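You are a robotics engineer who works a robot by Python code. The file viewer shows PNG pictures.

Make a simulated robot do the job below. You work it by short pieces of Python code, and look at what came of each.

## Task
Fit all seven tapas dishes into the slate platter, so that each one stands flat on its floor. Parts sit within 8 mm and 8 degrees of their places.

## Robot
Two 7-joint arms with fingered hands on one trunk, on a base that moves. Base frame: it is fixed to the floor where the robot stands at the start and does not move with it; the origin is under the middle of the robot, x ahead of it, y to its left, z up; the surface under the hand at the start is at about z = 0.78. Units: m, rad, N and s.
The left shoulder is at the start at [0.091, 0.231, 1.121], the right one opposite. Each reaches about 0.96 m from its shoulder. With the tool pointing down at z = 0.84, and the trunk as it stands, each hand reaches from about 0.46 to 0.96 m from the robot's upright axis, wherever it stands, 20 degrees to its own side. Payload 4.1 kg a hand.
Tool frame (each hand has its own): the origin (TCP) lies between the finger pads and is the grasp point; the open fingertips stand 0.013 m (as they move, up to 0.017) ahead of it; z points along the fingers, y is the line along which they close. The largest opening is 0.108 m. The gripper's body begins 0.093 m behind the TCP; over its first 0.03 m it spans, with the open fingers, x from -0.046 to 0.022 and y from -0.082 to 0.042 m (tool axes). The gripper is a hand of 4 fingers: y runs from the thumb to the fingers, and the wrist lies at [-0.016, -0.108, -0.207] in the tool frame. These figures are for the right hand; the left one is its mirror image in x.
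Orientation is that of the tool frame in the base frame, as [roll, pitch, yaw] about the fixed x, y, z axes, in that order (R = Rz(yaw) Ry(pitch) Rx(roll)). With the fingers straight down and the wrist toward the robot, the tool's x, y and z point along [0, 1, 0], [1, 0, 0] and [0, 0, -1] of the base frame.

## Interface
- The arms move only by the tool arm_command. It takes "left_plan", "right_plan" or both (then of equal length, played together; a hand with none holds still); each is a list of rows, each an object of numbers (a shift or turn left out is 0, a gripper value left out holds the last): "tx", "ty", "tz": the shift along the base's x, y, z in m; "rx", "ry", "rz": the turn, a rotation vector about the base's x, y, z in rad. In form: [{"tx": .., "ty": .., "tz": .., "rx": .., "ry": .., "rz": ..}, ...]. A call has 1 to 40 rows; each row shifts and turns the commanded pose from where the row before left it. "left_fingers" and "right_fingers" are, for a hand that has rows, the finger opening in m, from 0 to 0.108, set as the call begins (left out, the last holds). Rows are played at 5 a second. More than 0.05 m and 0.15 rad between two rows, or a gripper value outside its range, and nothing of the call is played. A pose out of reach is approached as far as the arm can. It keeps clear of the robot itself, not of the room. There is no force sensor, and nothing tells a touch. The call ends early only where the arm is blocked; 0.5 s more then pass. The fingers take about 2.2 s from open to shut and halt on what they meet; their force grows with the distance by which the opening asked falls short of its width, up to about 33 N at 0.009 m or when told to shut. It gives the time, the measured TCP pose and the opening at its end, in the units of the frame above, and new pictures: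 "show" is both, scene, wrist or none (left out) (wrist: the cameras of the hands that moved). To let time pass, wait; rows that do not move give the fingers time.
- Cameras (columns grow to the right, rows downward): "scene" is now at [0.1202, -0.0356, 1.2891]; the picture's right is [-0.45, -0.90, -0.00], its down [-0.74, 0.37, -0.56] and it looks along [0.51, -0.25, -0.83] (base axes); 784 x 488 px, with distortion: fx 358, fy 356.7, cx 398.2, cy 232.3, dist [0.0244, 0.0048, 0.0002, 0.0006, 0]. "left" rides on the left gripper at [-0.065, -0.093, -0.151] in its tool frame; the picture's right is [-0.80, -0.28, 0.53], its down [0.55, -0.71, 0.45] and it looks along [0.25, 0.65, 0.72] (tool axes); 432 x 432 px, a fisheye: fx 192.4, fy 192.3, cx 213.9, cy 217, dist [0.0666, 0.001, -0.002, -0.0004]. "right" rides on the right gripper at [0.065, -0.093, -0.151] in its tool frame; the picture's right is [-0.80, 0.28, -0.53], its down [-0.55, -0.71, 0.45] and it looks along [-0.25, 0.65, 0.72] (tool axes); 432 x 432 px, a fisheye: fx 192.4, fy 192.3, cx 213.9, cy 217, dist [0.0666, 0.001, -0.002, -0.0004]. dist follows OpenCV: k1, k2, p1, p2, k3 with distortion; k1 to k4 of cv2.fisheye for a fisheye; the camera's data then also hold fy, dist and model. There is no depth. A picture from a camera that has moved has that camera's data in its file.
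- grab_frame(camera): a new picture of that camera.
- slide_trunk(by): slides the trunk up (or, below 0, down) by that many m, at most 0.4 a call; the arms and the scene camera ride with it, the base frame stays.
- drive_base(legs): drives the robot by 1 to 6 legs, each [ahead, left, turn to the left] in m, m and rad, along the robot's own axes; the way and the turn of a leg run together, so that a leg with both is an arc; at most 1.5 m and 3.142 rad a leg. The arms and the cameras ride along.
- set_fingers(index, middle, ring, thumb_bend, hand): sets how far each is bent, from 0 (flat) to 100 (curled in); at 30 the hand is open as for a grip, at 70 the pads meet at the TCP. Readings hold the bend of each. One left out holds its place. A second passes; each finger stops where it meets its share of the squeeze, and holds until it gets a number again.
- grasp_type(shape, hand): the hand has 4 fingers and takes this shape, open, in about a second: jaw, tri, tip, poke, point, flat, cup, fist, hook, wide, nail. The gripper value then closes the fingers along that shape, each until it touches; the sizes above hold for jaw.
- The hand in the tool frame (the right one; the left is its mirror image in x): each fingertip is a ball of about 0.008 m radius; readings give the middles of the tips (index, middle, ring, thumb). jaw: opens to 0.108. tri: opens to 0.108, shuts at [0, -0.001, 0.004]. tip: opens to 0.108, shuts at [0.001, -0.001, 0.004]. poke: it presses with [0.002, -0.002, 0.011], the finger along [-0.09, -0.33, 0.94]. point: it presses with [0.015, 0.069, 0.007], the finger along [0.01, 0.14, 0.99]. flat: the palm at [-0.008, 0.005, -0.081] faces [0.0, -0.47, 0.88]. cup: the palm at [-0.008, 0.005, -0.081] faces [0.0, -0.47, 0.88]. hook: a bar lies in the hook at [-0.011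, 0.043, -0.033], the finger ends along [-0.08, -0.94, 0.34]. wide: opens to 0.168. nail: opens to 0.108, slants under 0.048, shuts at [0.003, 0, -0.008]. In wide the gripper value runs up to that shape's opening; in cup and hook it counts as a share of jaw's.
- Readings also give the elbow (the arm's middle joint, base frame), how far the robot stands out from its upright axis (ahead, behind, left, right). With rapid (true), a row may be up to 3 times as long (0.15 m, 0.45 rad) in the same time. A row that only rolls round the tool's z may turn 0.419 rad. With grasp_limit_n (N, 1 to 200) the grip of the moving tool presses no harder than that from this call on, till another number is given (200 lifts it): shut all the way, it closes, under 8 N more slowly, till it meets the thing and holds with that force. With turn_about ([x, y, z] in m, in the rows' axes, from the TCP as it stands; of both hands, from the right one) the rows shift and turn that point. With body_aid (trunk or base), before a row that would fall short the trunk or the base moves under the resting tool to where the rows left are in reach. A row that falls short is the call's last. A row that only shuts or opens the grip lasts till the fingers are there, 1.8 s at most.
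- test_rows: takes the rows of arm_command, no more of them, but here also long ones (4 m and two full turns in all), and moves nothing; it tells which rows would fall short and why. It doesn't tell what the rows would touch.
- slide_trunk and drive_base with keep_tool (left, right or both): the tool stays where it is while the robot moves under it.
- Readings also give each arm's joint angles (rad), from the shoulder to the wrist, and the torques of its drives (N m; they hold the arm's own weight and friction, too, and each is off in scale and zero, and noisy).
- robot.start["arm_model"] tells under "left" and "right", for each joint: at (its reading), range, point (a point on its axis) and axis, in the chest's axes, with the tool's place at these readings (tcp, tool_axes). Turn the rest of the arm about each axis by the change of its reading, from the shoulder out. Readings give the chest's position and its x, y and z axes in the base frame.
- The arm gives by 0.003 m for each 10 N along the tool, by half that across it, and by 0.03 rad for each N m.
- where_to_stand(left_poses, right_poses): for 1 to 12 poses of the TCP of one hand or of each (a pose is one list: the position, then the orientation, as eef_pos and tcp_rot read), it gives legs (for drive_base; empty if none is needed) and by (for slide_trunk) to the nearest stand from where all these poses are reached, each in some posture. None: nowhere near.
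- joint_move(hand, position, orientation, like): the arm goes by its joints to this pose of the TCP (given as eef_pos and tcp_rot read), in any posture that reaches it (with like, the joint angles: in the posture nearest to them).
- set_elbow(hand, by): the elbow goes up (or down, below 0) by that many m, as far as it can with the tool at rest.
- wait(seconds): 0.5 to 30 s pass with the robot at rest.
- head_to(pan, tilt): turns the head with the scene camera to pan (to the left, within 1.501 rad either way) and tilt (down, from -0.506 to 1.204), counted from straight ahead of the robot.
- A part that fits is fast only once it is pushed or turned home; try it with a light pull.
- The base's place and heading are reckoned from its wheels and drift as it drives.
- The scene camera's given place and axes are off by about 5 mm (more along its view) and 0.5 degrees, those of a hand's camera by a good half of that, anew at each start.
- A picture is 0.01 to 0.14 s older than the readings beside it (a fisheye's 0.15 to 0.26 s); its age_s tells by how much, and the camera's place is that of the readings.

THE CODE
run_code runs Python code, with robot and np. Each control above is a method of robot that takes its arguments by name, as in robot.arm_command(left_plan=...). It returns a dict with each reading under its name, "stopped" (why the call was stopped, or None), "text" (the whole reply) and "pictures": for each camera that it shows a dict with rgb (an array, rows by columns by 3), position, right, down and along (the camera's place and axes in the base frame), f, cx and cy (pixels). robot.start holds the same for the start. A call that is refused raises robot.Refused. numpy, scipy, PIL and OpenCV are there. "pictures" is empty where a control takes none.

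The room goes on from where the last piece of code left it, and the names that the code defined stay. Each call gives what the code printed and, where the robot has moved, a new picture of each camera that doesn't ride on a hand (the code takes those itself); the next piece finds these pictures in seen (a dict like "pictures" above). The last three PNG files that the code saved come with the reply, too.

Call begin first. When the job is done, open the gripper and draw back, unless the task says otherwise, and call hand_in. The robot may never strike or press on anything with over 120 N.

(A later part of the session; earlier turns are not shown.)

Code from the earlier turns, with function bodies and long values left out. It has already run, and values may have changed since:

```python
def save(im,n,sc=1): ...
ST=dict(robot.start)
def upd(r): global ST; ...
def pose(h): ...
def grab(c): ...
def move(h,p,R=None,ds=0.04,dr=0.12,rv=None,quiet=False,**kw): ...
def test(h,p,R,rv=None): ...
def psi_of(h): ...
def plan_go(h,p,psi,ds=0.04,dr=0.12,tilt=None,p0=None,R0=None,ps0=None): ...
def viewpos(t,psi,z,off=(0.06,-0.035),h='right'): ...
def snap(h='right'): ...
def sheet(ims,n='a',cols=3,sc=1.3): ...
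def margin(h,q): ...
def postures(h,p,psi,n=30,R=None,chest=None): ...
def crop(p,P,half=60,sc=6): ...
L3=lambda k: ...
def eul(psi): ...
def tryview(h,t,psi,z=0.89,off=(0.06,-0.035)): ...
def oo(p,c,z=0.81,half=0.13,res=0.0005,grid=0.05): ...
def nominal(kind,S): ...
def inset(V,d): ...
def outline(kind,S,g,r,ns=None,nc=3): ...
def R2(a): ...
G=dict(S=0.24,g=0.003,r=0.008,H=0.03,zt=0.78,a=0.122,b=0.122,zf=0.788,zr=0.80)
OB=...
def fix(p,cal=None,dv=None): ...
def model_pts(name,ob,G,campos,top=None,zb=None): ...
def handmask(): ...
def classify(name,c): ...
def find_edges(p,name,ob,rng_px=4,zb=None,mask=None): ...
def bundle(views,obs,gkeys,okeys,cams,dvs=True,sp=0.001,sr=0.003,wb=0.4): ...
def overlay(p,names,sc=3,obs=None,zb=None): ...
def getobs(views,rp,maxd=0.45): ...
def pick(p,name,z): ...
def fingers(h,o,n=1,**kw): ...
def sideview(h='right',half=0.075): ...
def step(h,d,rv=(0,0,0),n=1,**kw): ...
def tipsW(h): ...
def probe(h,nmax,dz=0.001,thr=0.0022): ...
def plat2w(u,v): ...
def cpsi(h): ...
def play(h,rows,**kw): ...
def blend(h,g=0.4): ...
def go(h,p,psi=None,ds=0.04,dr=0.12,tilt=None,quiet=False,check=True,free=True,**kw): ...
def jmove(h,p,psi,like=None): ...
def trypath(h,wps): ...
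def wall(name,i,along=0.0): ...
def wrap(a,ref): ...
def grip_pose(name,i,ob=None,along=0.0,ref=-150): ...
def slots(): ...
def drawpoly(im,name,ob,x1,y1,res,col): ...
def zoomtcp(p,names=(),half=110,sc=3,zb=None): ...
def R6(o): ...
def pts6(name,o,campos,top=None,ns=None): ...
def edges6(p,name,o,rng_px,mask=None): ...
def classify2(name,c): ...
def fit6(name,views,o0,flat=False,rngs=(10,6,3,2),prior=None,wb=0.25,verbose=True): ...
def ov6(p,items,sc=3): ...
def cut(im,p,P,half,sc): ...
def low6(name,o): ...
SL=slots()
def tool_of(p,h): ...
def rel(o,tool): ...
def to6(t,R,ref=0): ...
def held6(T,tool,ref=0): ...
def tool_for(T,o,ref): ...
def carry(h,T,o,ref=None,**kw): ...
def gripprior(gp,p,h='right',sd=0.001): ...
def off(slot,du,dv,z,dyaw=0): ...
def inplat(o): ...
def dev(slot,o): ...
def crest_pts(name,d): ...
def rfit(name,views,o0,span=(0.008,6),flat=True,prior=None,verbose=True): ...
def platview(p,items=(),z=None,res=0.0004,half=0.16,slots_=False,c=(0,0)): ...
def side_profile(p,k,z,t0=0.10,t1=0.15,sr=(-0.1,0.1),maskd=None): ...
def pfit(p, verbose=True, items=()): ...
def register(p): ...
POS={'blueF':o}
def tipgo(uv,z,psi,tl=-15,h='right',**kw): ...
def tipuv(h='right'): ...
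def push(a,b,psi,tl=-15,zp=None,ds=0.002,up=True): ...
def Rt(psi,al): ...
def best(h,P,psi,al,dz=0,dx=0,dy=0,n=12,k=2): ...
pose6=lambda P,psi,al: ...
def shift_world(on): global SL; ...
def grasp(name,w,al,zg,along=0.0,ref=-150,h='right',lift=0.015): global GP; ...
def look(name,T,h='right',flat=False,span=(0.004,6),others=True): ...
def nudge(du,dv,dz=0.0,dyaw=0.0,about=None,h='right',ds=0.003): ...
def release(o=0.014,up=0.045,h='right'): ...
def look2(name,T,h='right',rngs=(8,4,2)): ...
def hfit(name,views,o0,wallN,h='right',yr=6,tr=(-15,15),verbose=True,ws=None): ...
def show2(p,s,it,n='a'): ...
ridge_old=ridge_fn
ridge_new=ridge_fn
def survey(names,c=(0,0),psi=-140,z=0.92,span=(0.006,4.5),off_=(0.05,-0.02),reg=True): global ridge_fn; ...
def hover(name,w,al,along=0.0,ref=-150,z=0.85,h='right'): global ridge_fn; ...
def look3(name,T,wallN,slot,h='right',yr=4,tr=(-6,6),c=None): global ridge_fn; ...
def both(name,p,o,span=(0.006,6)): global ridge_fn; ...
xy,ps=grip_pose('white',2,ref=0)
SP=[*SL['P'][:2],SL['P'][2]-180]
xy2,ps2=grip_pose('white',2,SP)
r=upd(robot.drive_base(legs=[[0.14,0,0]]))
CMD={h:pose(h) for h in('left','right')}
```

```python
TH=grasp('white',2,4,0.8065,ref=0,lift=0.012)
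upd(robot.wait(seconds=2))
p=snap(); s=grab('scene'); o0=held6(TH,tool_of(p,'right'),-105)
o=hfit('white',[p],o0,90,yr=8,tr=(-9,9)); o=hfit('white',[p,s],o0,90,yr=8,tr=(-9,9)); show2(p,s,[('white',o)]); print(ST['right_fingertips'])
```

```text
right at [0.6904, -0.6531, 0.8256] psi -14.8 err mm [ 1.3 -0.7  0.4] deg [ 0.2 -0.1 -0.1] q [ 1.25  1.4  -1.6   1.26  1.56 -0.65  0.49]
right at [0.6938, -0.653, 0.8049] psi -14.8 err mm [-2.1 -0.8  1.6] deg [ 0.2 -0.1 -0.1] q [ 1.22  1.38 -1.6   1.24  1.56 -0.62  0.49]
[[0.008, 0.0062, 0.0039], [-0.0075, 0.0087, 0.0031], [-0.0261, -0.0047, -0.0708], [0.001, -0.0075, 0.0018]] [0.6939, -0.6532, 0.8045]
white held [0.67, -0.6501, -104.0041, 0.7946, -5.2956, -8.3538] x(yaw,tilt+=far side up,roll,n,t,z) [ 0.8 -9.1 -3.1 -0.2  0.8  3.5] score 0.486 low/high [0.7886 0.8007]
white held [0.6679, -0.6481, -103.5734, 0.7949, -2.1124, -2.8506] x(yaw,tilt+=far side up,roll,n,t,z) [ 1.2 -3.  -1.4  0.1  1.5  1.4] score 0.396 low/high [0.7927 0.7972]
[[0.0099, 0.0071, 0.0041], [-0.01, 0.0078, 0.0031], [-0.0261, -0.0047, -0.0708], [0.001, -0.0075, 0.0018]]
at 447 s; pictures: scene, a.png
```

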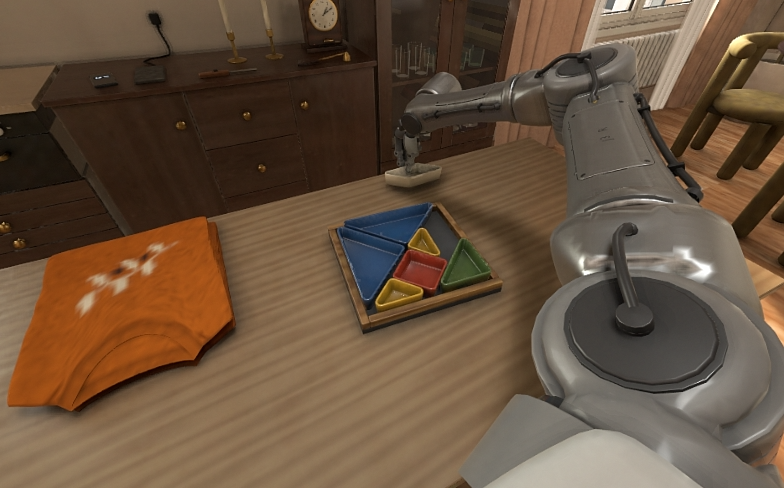

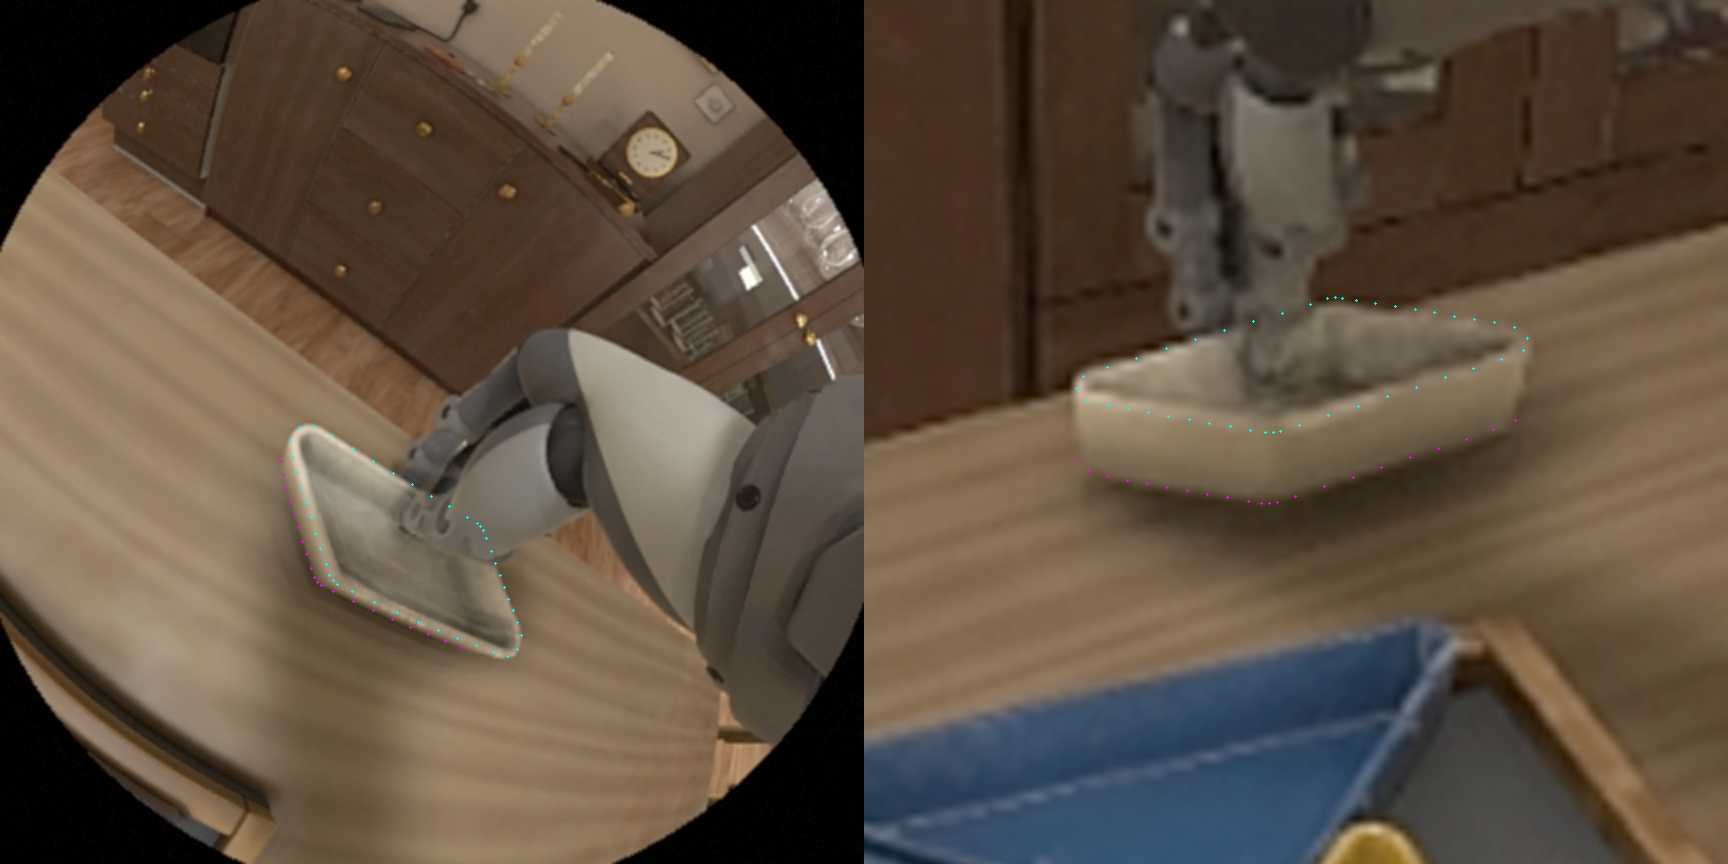

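```python
o=np.array([0.668,-0.648,-103.8,0.795,0,0]); TH=rel(o,tool_of(p,'right'))
carry('right',TH,[0.66,-0.66,-105,0.803,0,0],ds=0.008)
carry('right',TH,[0.60,-0.745,-130,0.803,0,0],ds=0.012,dr=0.06)
carry('right',TH,[0.40,-0.72,-175,0.803,0,0],ds=0.012,dr=0.06)
p=snap(); s=grab('scene'); o0=held6(TH,tool_of(p,'right'),-175)
o=hfit('white',[p,s],o0,90,yr=8,tr=(-9,9)); show2(p,s,[('white',o)]); print(ST['right_fingertips'])
```

```text
right at [0.6833, -0.6668, 0.8287] psi -15.9 err mm [ 0.7 -0.  -1.4] deg [-0.  -0.2 -0.1] q [ 1.23  1.42 -1.58  1.26  1.57 -0.66  0.48]
right at [0.6187, -0.7611, 0.8274] psi -41.0 err mm [ 0.1 -0.2 -0.1] deg [-0.  -0.   0.1] q [ 1.21  1.52 -1.67  1.25  1.42 -0.69  0.92]
right at [0.4022, -0.744, 0.8279] psi -85.9 err mm [-0.4 -0.8 -0.6] deg [ 0.2  0.  -0. ] q [ 1.06  1.94 -1.69  1.92  1.03 -1.05  2.02]
white held [0.3993, -0.7185, -176.3837, 0.8017, -5.6994, 0.5582] x(yaw,tilt+=far side up,roll,n,t,z) [-1.4 -5.4 -0.9 -3.2 -1.5  0.6] score 0.470 low/high [0.7985 0.8049]
[[0.0115, 0.0077, 0.0029], [-0.0093, 0.0068, 0.0033], [-0.0261, -0.0047, -0.0708], [0.001, -0.0075, 0.0026]]
at 455 s; pictures: scene, a.png
```

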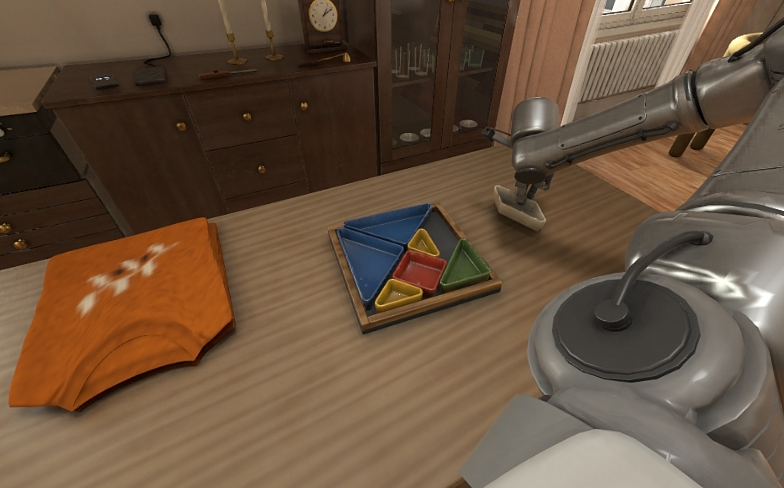

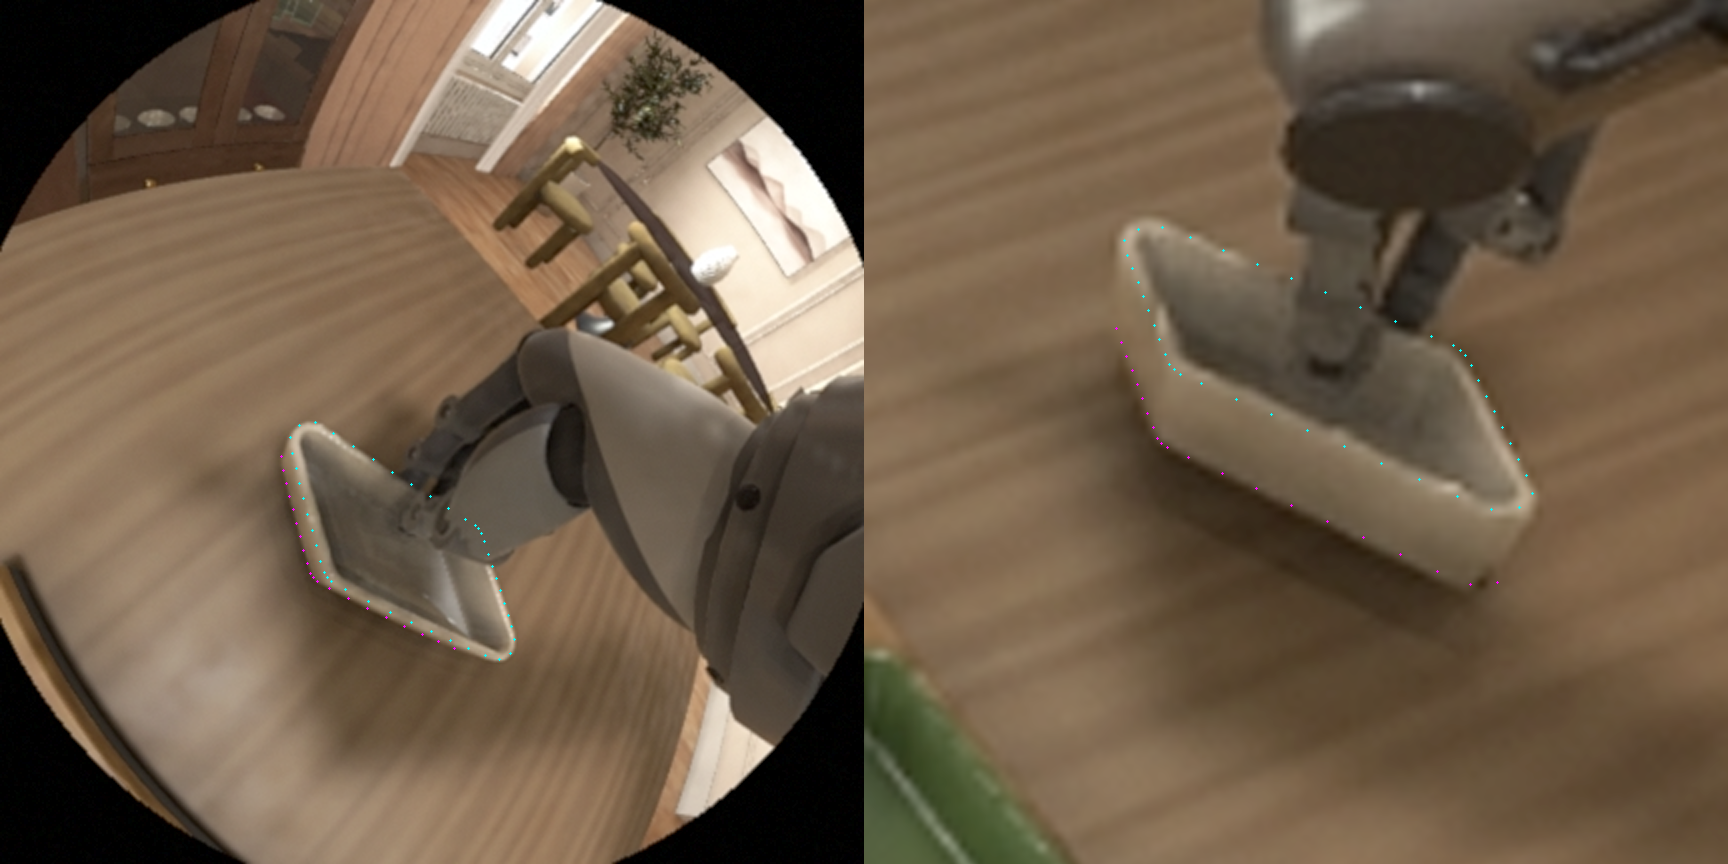

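```python
nudge(0,0,0.8048-CMD['right'][0][2],ds=0.003)
pb=release(0.016)
OB['white']=np.array([0.399,-0.7185,-176.4])
go('right',[0.48,-0.62,1.05],-70)
jmove('right',[0.48,-0.62,1.05],-70,like=[1.7,1.7,-1.7,1.7,-1.75,1.4,-1.5])
go('right',viewpos(plat2w(0,0),-100,0.93,off=(0.05,-0.02)),-100)
p=snap(); s=grab('scene'); pfit(p); pfit(s)
for k in POS: both(k,p,POS[k],(0.006,1.5))
save(np.hstack([platview(p,POS.items()),platview(s,POS.items())]),'b')
```

```text
nudged [0.4027, -0.7424, 0.8064] lag mm [0.7 2.1 1.6]
open [[0.0098, 0.0152, 0.0037], [-0.0092, 0.0161, 0.0038], [-0.0271, -0.0068, -0.0603], [0.0001, -0.017, 0.0039]]
right at [0.4804, -0.6177, 1.0495] psi -70.4 err mm [-0.4 -2.3  0.5] deg [-0.2  0.1  0.4] q [ 1.4   1.93 -1.3   2.1   1.26 -1.6   1.71]
right jm [0.48, -0.6188, 1.0492] -70.0 [ 1.44  1.9  -1.23  1.7  -1.87  1.59 -1.82] [0.1014, -0.5972, 1.2306]
right at [0.4204, -0.4496, 0.9289] psi -100.0 err mm [-1.2  4.   1.1] deg [ 0.3 -0.1 -0. ] q [ 1.38  1.62 -1.31  2.1  -1.76  1.97 -0.68]
  platter seen off by (u,v mm, deg) [-2.7  1.1] 0.74 n [ 3  1 22 23] score 30
  platter seen off by (u,v mm, deg) [-0.5  1.4] 0.38 n [ 2 40 40 16] score 43
    B blueF [-0.8  2.  -0.1] [-0.8  1.9 -0.1]
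    A blueN [-1.8  3.5 -0.2] [-1.5  2.6  0.3]
    M green [-1.1  0.2  0.4] [-0.3 -1.7 -0.2]
    S1 yelL [-4.9  1.7  0.5] [-5.   1.8 -0.1]
    Q red [-5.7  2.9  2. ] [-6.   2.9  3.2]
    S2 yelN [-2.2  7.5 -0.8] [-2.4  7.1 -0.9]
at 471 s; pictures: scene, b.png
```

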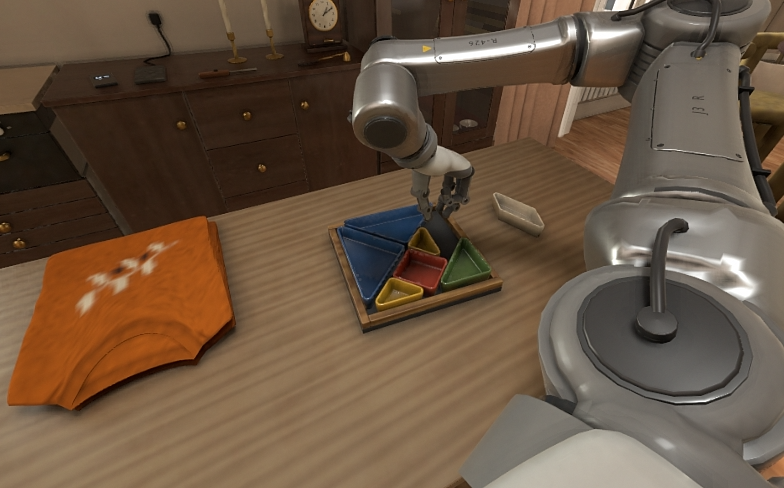

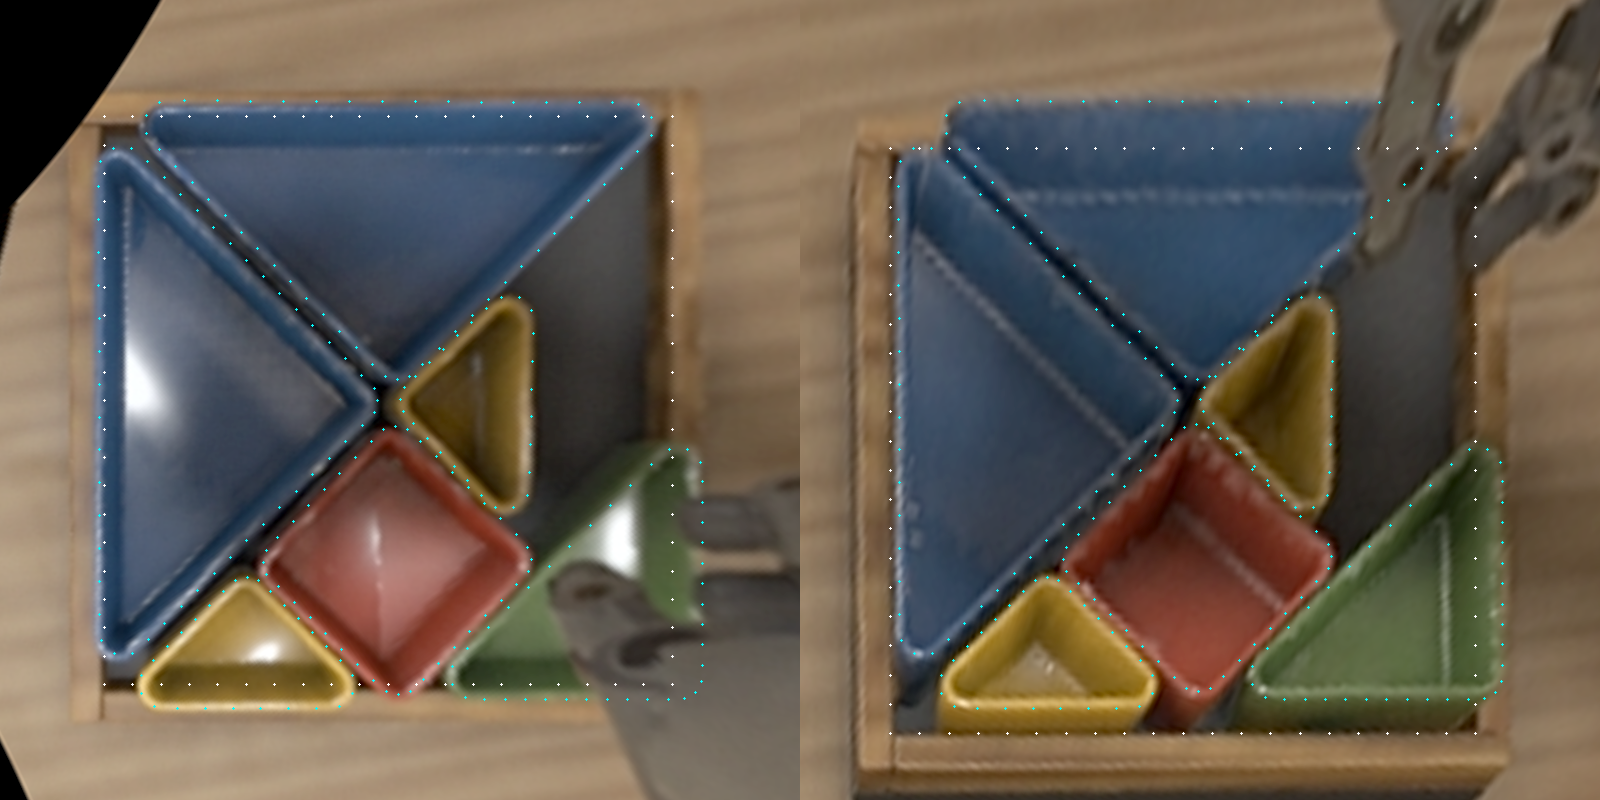

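```python
o=np.array(OB['plat']); o[:2]+=R2(np.radians(o[2]))@np.array([-0.0013,0.0014]); o[2]+=0.2; w=OB['white'].copy(); shift_world(o); OB['white']=w
SL['P'][2]-=180
fingers('right',0.018)
xy,ps=grip_pose('white',2,ref=-90); xy2,ps2=grip_pose('white',2,SL['P'],ref=-110); print(xy,ps,xy2,ps2)
trypath('right',[([*xy,0.9],ps),([*xy,0.8],ps),([*xy,0.88],ps),([*xy2,0.88],ps2),([*xy2,0.815],ps2)])
go('right',[*xy,0.9],ps)
p=hover('white',2,4,ref=-90)
TH=grasp('white',2,4,0.8062,ref=-90,lift=0.012); ZG=ST['right_eef_pos'][2]-0.012; print(ZG)
p=snap(); s=grab('scene'); o0=held6(TH,tool_of(p,'right'),-175)
ridge_fn=ridge_old; a=hfit('white',[p,s],o0,90,yr=8,tr=(-9,9)); ridge_fn=ridge_new
o=hfit('white',[p,s],o0,90,yr=8,tr=(-9,9)); show2(p,s,[('white',o)],'b'); print(ST['right_fingertips'])
```

```text
[ 0.40062499 -0.74432855] -86.4 [ 0.45386153 -0.55181419] -112.85415641840822
[3, 4, 5, 7, 8] every row is in reach
right at [0.4006, -0.7406, 0.9001] psi -86.3 err mm [ 0.  -3.7 -0.1] deg [ 0.2 -0.3 -0.1] q [ 1.09  2.   -1.41  1.61 -1.89  1.21 -1.6 ]
right at [0.3985, -0.7433, 0.8508] psi -86.5 err mm [ 2.1 -1.  -0.8] deg [-0.1 -0.2  0. ] q [ 1.03  1.95 -1.47  1.55 -1.82  1.09 -1.6 ]
white ridge [0.3988, -0.715, -174.7782, 0.7815, 0.0, 0.0] score 0.465
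white ridge [0.3985, -0.716, -174.93, 0.7815, 0.0, 0.0] score 0.448
  was [   0.399    -0.7185 -176.4   ] elbow [0.0849, -0.6041, 1.2125]
right at [0.4026, -0.7415, 0.8275] psi -85.0 err mm [-1.6  0.2 -1.5] deg [ 0.  -0.1  0.2] q [ 1.    1.92 -1.48  1.55 -1.84  1.03 -1.58]
right at [0.4009, -0.7428, 0.8069] psi -85.1 err mm [ 0.1  1.5 -0.7] deg [ 0.  -0.2  0.2] q [ 0.96  1.9  -1.5   1.54 -1.86  0.99 -1.54]
[[0.0105, 0.0065, 0.0035], [-0.0103, 0.0072, 0.0035], [-0.0266, -0.0056, -0.0702], [0.0007, -0.0071, 0.0022]] [0.4009, -0.7429, 0.8066]
0.8052
white held [0.3991, -0.7163, -178.8776, 0.7934, -4.4927, 2.4329] x(yaw,tilt+=far side up,roll,n,t,z) [-3.9 -4.3 -2.7 -2.  -0.3  3.3] score 0.326 low/high [0.79   0.7968]
white held [0.3989, -0.7168, -179.3015, 0.7933, -3.5517, 2.7269] x(yaw,tilt+=far side up,roll,n,t,z) [-4.3 -3.4 -2.9 -1.1 -0.6  2.8] score 0.431 low/high [0.7902 0.7964]
[[0.0093, 0.0079, 0.0045], [-0.0095, 0.0071, 0.0034], [-0.0271, -0.0043, -0.0712], [0.0007, -0.0071, 0.0022]]
at 481 s; pictures: scene, a.png, b.png
```

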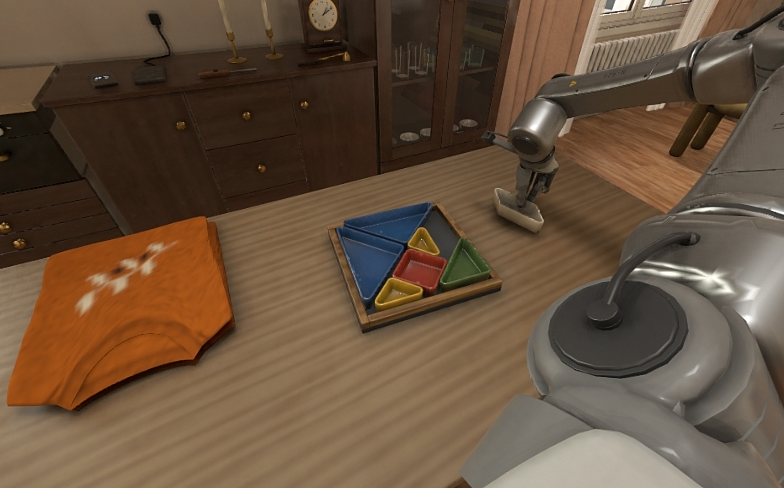

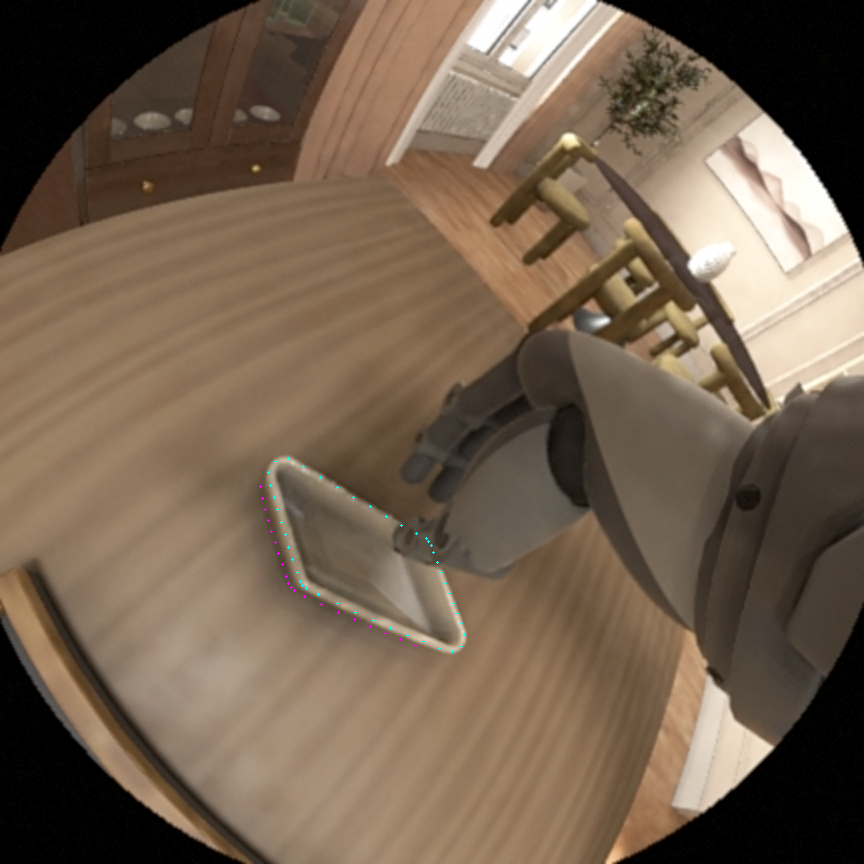

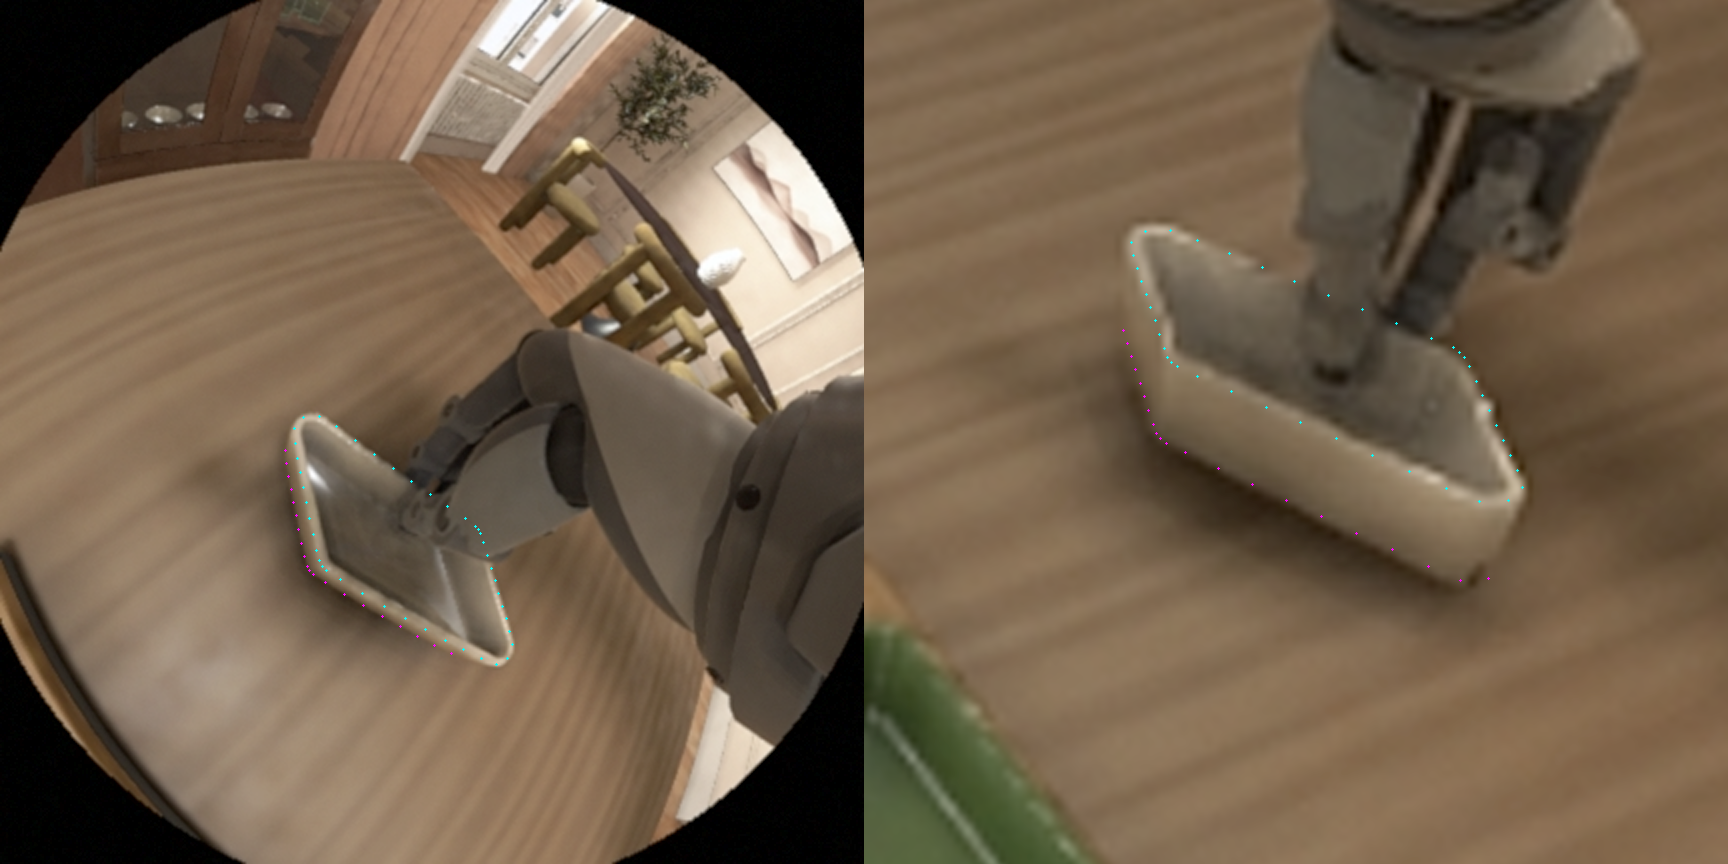

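```python
o[4]*=0.4; o[5]*=0.3; TH=rel(o,tool_of(p,'right'))
carry('right',TH,[*o[:3],0.842,0,0],ds=0.008)
upd(robot.head_to(pan=-0.82,tilt=0.75))
tg=off('P',-0.0045,0.0037,0.842)
carry('right',TH,tg,ds=0.012,dr=0.05)
tg[3]=0.831; carry('right',TH,tg,ds=0.004)
o,TH2,p,s=look3('white',TH,90,'P')
```

```text
right at [0.4004, -0.7449, 0.8644] psi -84.9 err mm [0.4 1.6 0.7] deg [ 0.   0.  -0.1] q [ 1.01  1.98 -1.43  1.54 -1.77  1.07 -1.67]
right at [0.45, -0.5485, 0.8656] psi -108.5 err mm [ 2.3  0.6 -0.5] deg [-0.2 -0.2 -0.1] q [ 1.23  1.69 -1.4   1.82 -1.81  1.66 -0.83]
right at [0.4523, -0.5469, 0.8553] psi -108.5 err mm [-0.  -1.  -1.2] deg [-0.1  0.5 -0. ] q [ 1.21  1.68 -1.4   1.83 -1.83  1.64 -0.81]
white held [0.4618, -0.5216, -201.6633, 0.8301, -4.41, 1.5459] x(yaw,tilt+=far side up,roll,n,t,z) [ 1.2 -4.7 -0.1 -2.6  1.2 -0.5] score 0.376 low/high [0.8276 0.8326]
white held [0.4628, -0.5215, -202.5968, 0.8312, -2.3163, 1.0567] x(yaw,tilt+=far side up,roll,n,t,z) [ 0.3 -2.6 -0.5 -2.1  1.8 -0.2] score 0.484 low/high [0.83   0.8325]
  dev [-4.4  5.   1.2] [-3.5  5.6  0.3] pred [-5.   4.6 -0. ] tips [[0.0093, 0.0079, 0.0045], [-0.0094, 0.0075, 0.0044], [-0.0271, -0.0043, -0.0712], [0.0009, -0.007, 0.0021]]
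  others here: {'blueF': [2.9, 0.2, 0.1], 'blueN': [1.7, 0.8, 0.0], 'green': [0.3, -1.2, -0.9], 'yelL': [-2.0, -0.7, -0.4], 'red': [-2.2, 1.1, 1.7], 'yelN': [0.3, 6.3, -1.6]}
at 490 s; pictures: scene, a.png, b.png
```

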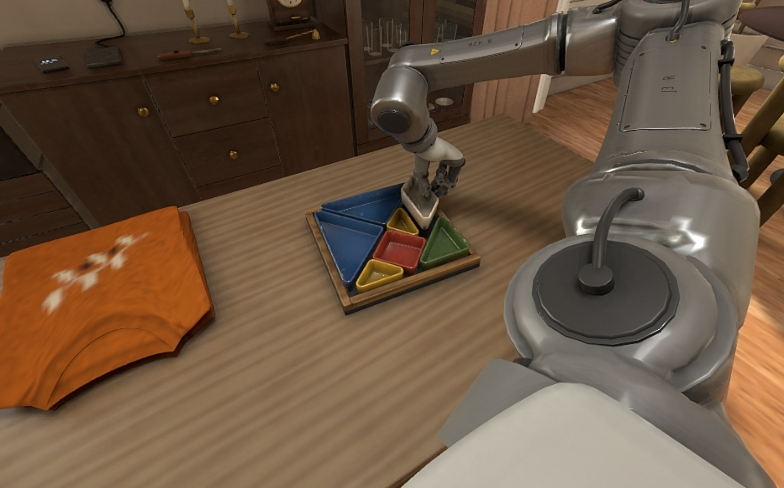

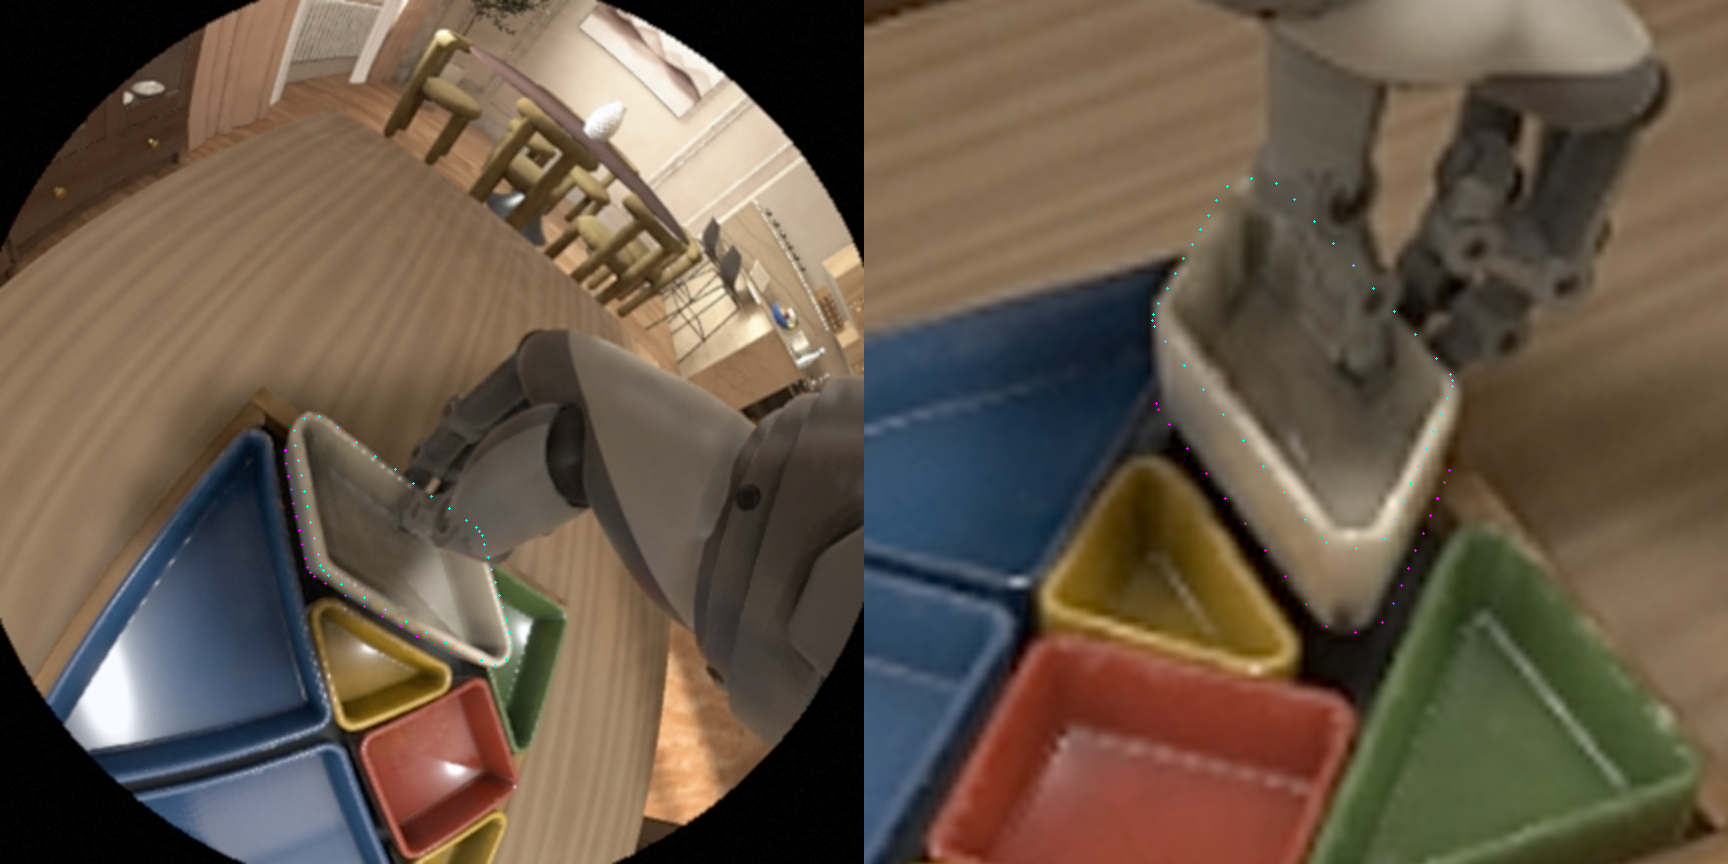

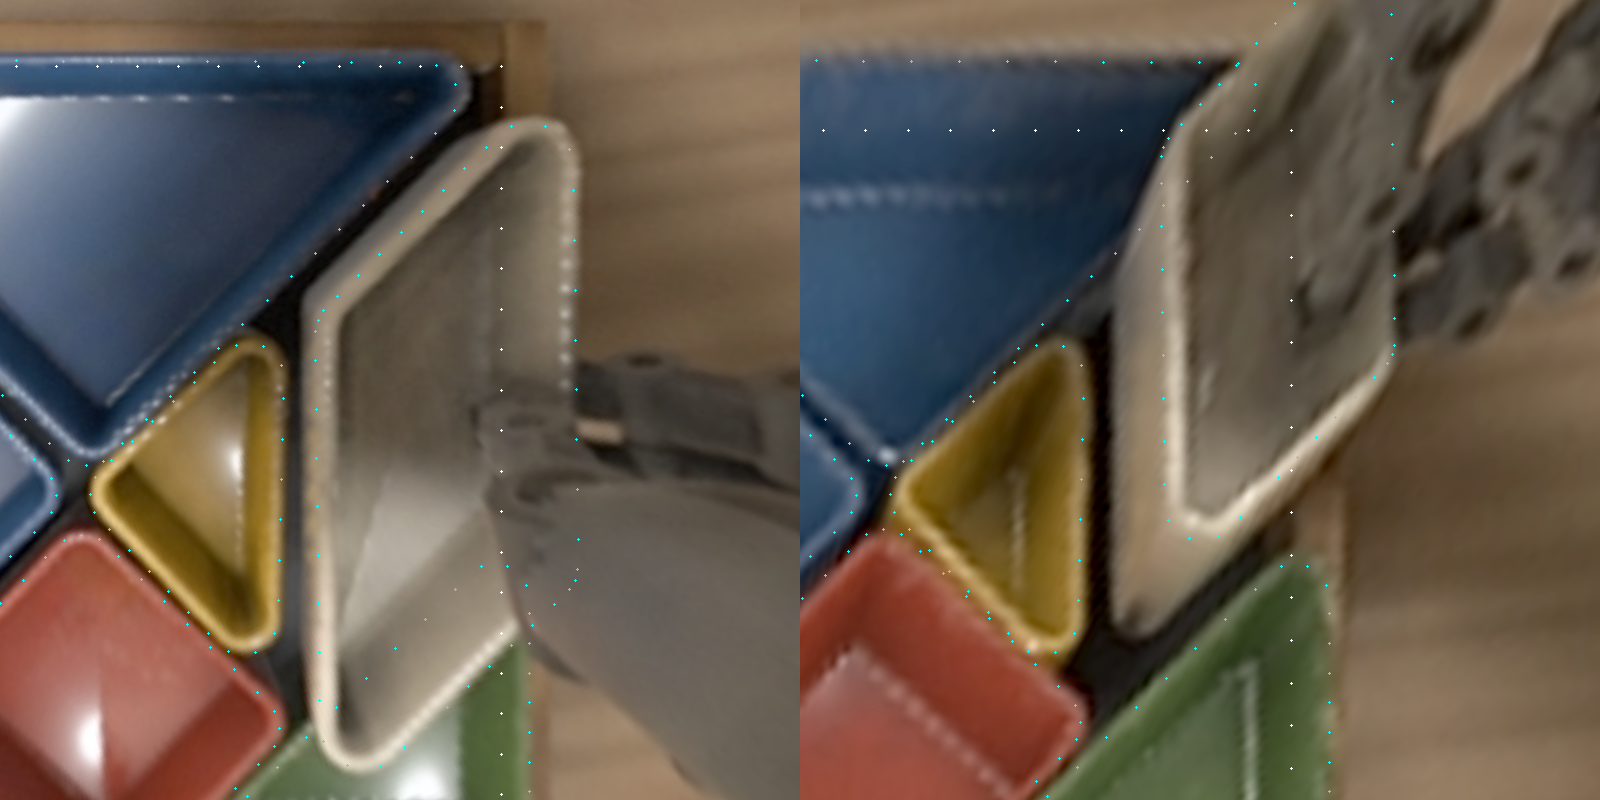

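```python
TH=TH2
nudge(0.0007,-0.0013,0)
nudge(0,0,-0.012,ds=0.002); print(ST['right_fingertips'])
nudge(0,0,-0.012,ds=0.002)
o,TH2,p,s=look3('white',TH,90,'P')
```

```text
nudged [0.4532, -0.5483, 0.8546] lag mm [0.8 0.6 0. ]
nudged [0.4515, -0.55, 0.8429] lag mm [-0.9 -1.1  0.3]
[[0.0094, 0.0076, 0.0039], [-0.009, 0.0062, 0.0034], [-0.0271, -0.0043, -0.0712], [0.0009, -0.007, 0.0021]]
nudged [0.4524, -0.5495, 0.8299] lag mm [-0.  -0.6 -0.7]
white held [0.4618, -0.5233, -202.0719, 0.8069, -3.0383, 0.5557] x(yaw,tilt+=far side up,roll,n,t,z) [ 0.   0.5  0.6 -0.4 -1.3  1.6] score 0.513 low/high [0.8047 0.809 ]
white held [0.463, -0.5224, -202.4489, 0.8078, -0.1045, -0.7391] x(yaw,tilt+=far side up,roll,n,t,z) [-0.3  3.7  0.7 -0.2 -0.6  1.2] score 0.485 low/high [0.807  0.8087]
  dev [-3.8  3.5  0.8] [-3.   4.8  0.4] pred [-2.8  2.9  0.7] tips [[0.0094, 0.0076, 0.0039], [-0.0091, 0.0055, 0.0041], [-0.0271, -0.0043, -0.0712], [0.0009, -0.007, 0.0021]]
  others here: {'blueF': [2.0, -0.9, -0.1], 'blueN': [0.4, -0.3, 0.1], 'green': [-4.8, 2.7, 1.4], 'yelL': [-3.5, -1.3, -1.3], 'red': [-3.9, -0.0, 1.7], 'yelN': [-1.0, 5.1, -1.5]}
at 494 s; pictures: scene, a.png, b.png
```

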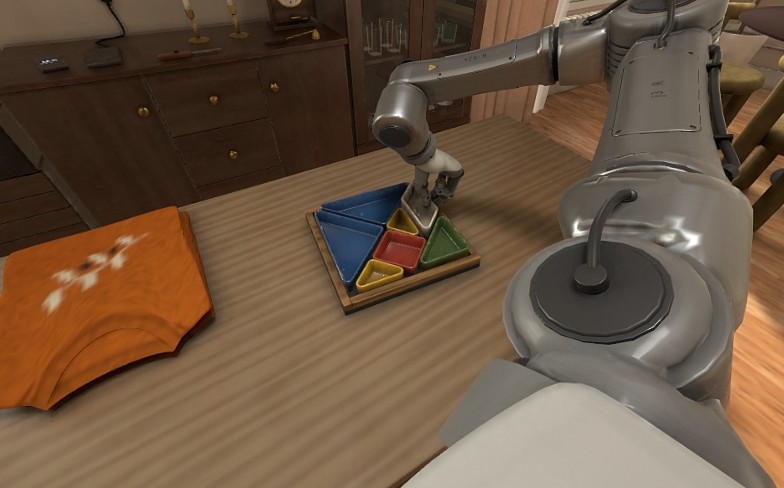

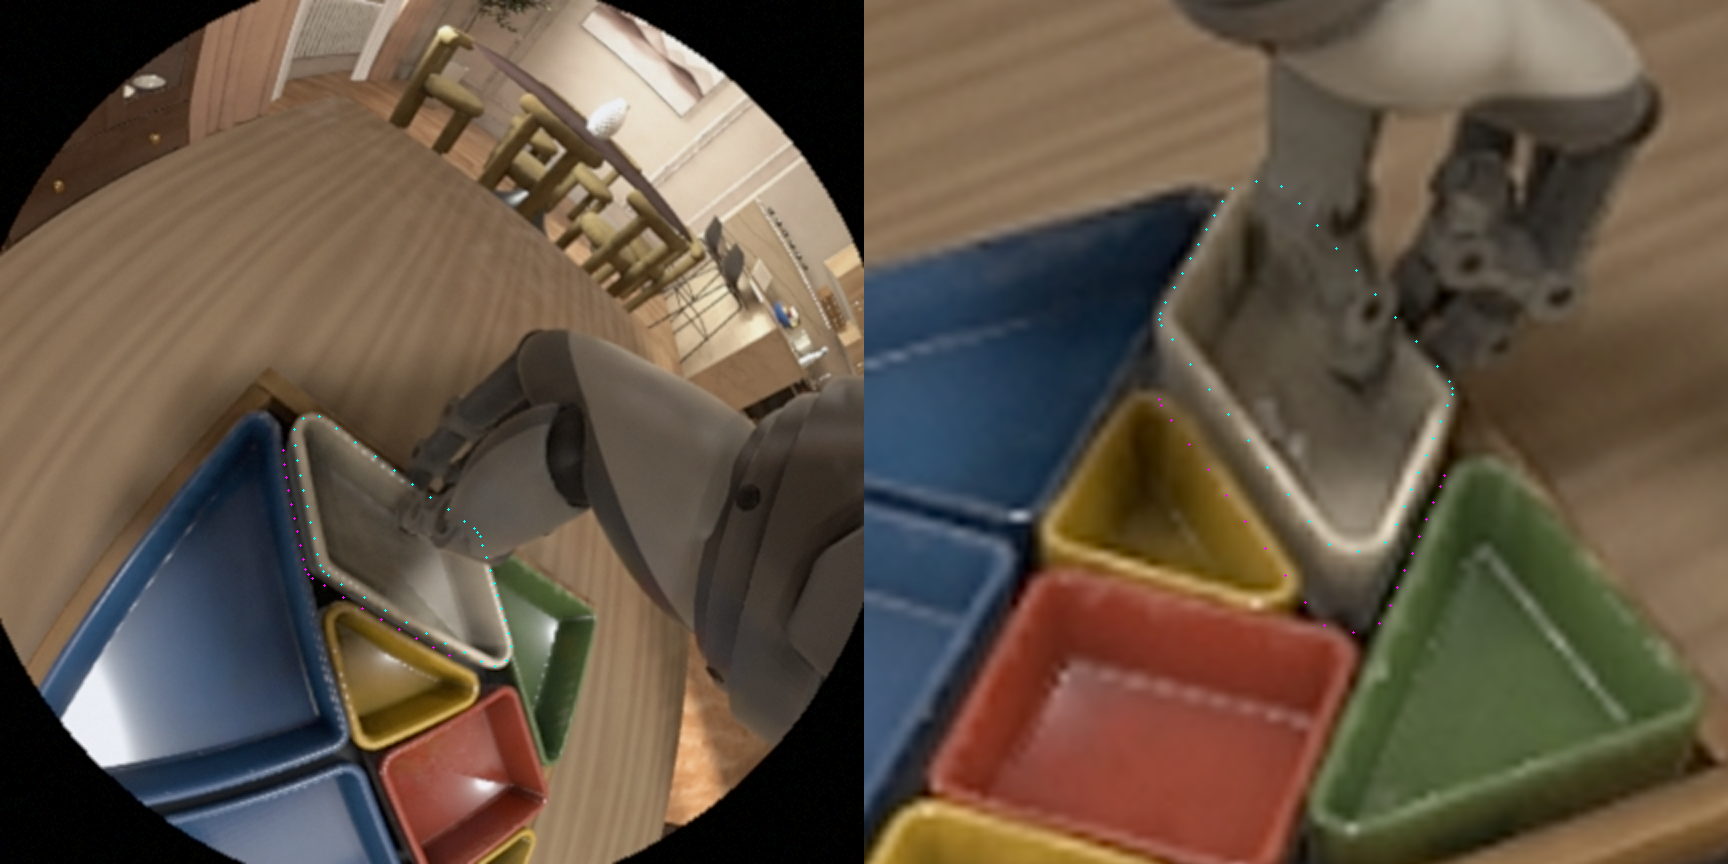

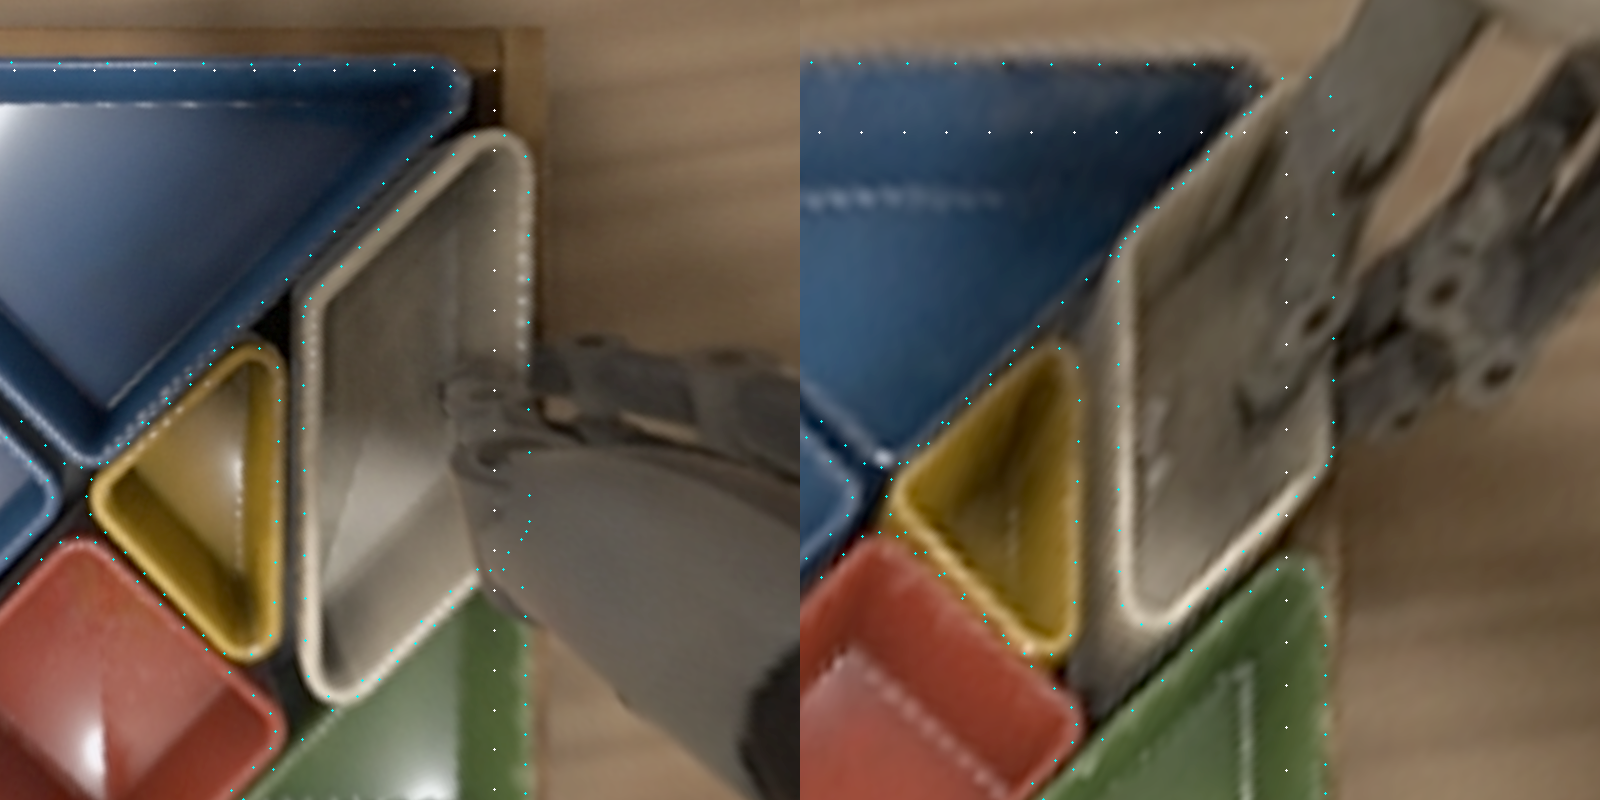

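```python
nudge(0.003,-0.0035,-0.002,ds=0.002)
nudge(0,0,0.8225-CMD['right'][0][2],ds=0.0015); print(tipsW('right')[:,2]-0.008)
p0=snap()
fingers('right',0.004); upd(robot.wait(seconds=0.5)); p1=snap(); print(ST['right_fingertips'])
pb=release(0.012)
POS['white']=off('P',0,0.001,G['zf'])
p=survey(['blueF','blueN','green','yelL','red','yelN','white'],(0.0,0.0),-40,z=0.93,span=(0.004,3),off_=(0.05,-0.03))
sheet([platview(q_,POS.items(),half=0.1,res=0.0004,c=(0.03,-0.07)) for q_ in(p0,p1,pb)],'a',3,1)
```

```text
nudged [0.454, -0.5524, 0.8278] lag mm [ 0.2  0.9 -0.8]
nudged [0.4542, -0.5531, 0.823] lag mm [0.4 0.2 0.5]
[0.8106147  0.81029728 0.88567684 0.81358353]
[[0.0086, 0.0082, 0.0027], [-0.0085, 0.0074, 0.0038], [-0.0274, -0.0052, -0.0704], [0.0015, -0.0105, 0.0023]]
open [[0.0094, 0.0115, 0.0032], [-0.0089, 0.0103, 0.0032], [-0.0274, -0.0052, -0.0704], [0.0011, -0.0118, 0.0017]]
  platter seen off by (u,v mm, deg) [-2.1 -1.8] -0.96 n [ 2  1 29  3] score 22
    B blueF dev u,v,yaw [ 1.1 -1.  -0.2] [ 1.  -1.4 -0.4]
    A blueN dev u,v,yaw [-0.4 -0.  -0.4] [-0.2 -0.2 -0.6]
    M green dev u,v,yaw [ 0.  -3.   0.1] [-0.2 -3.5 -0.5]
    S1 yelL dev u,v,yaw [-3.2 -1.2  0. ] [-2.9 -1.4 -0. ]
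    Q red dev u,v,yaw [-4.7  0.1  1.7] [-4.6  0.1  1.6]
    S2 yelN dev u,v,yaw [-1.5  5.  -1.1] [-1.6  5.  -0.8]
    P white dev u,v,yaw [-3.1  3.7  1.9] [-2.1  3.   2.4]
at 507 s; pictures: scene, b.png, a.png
```

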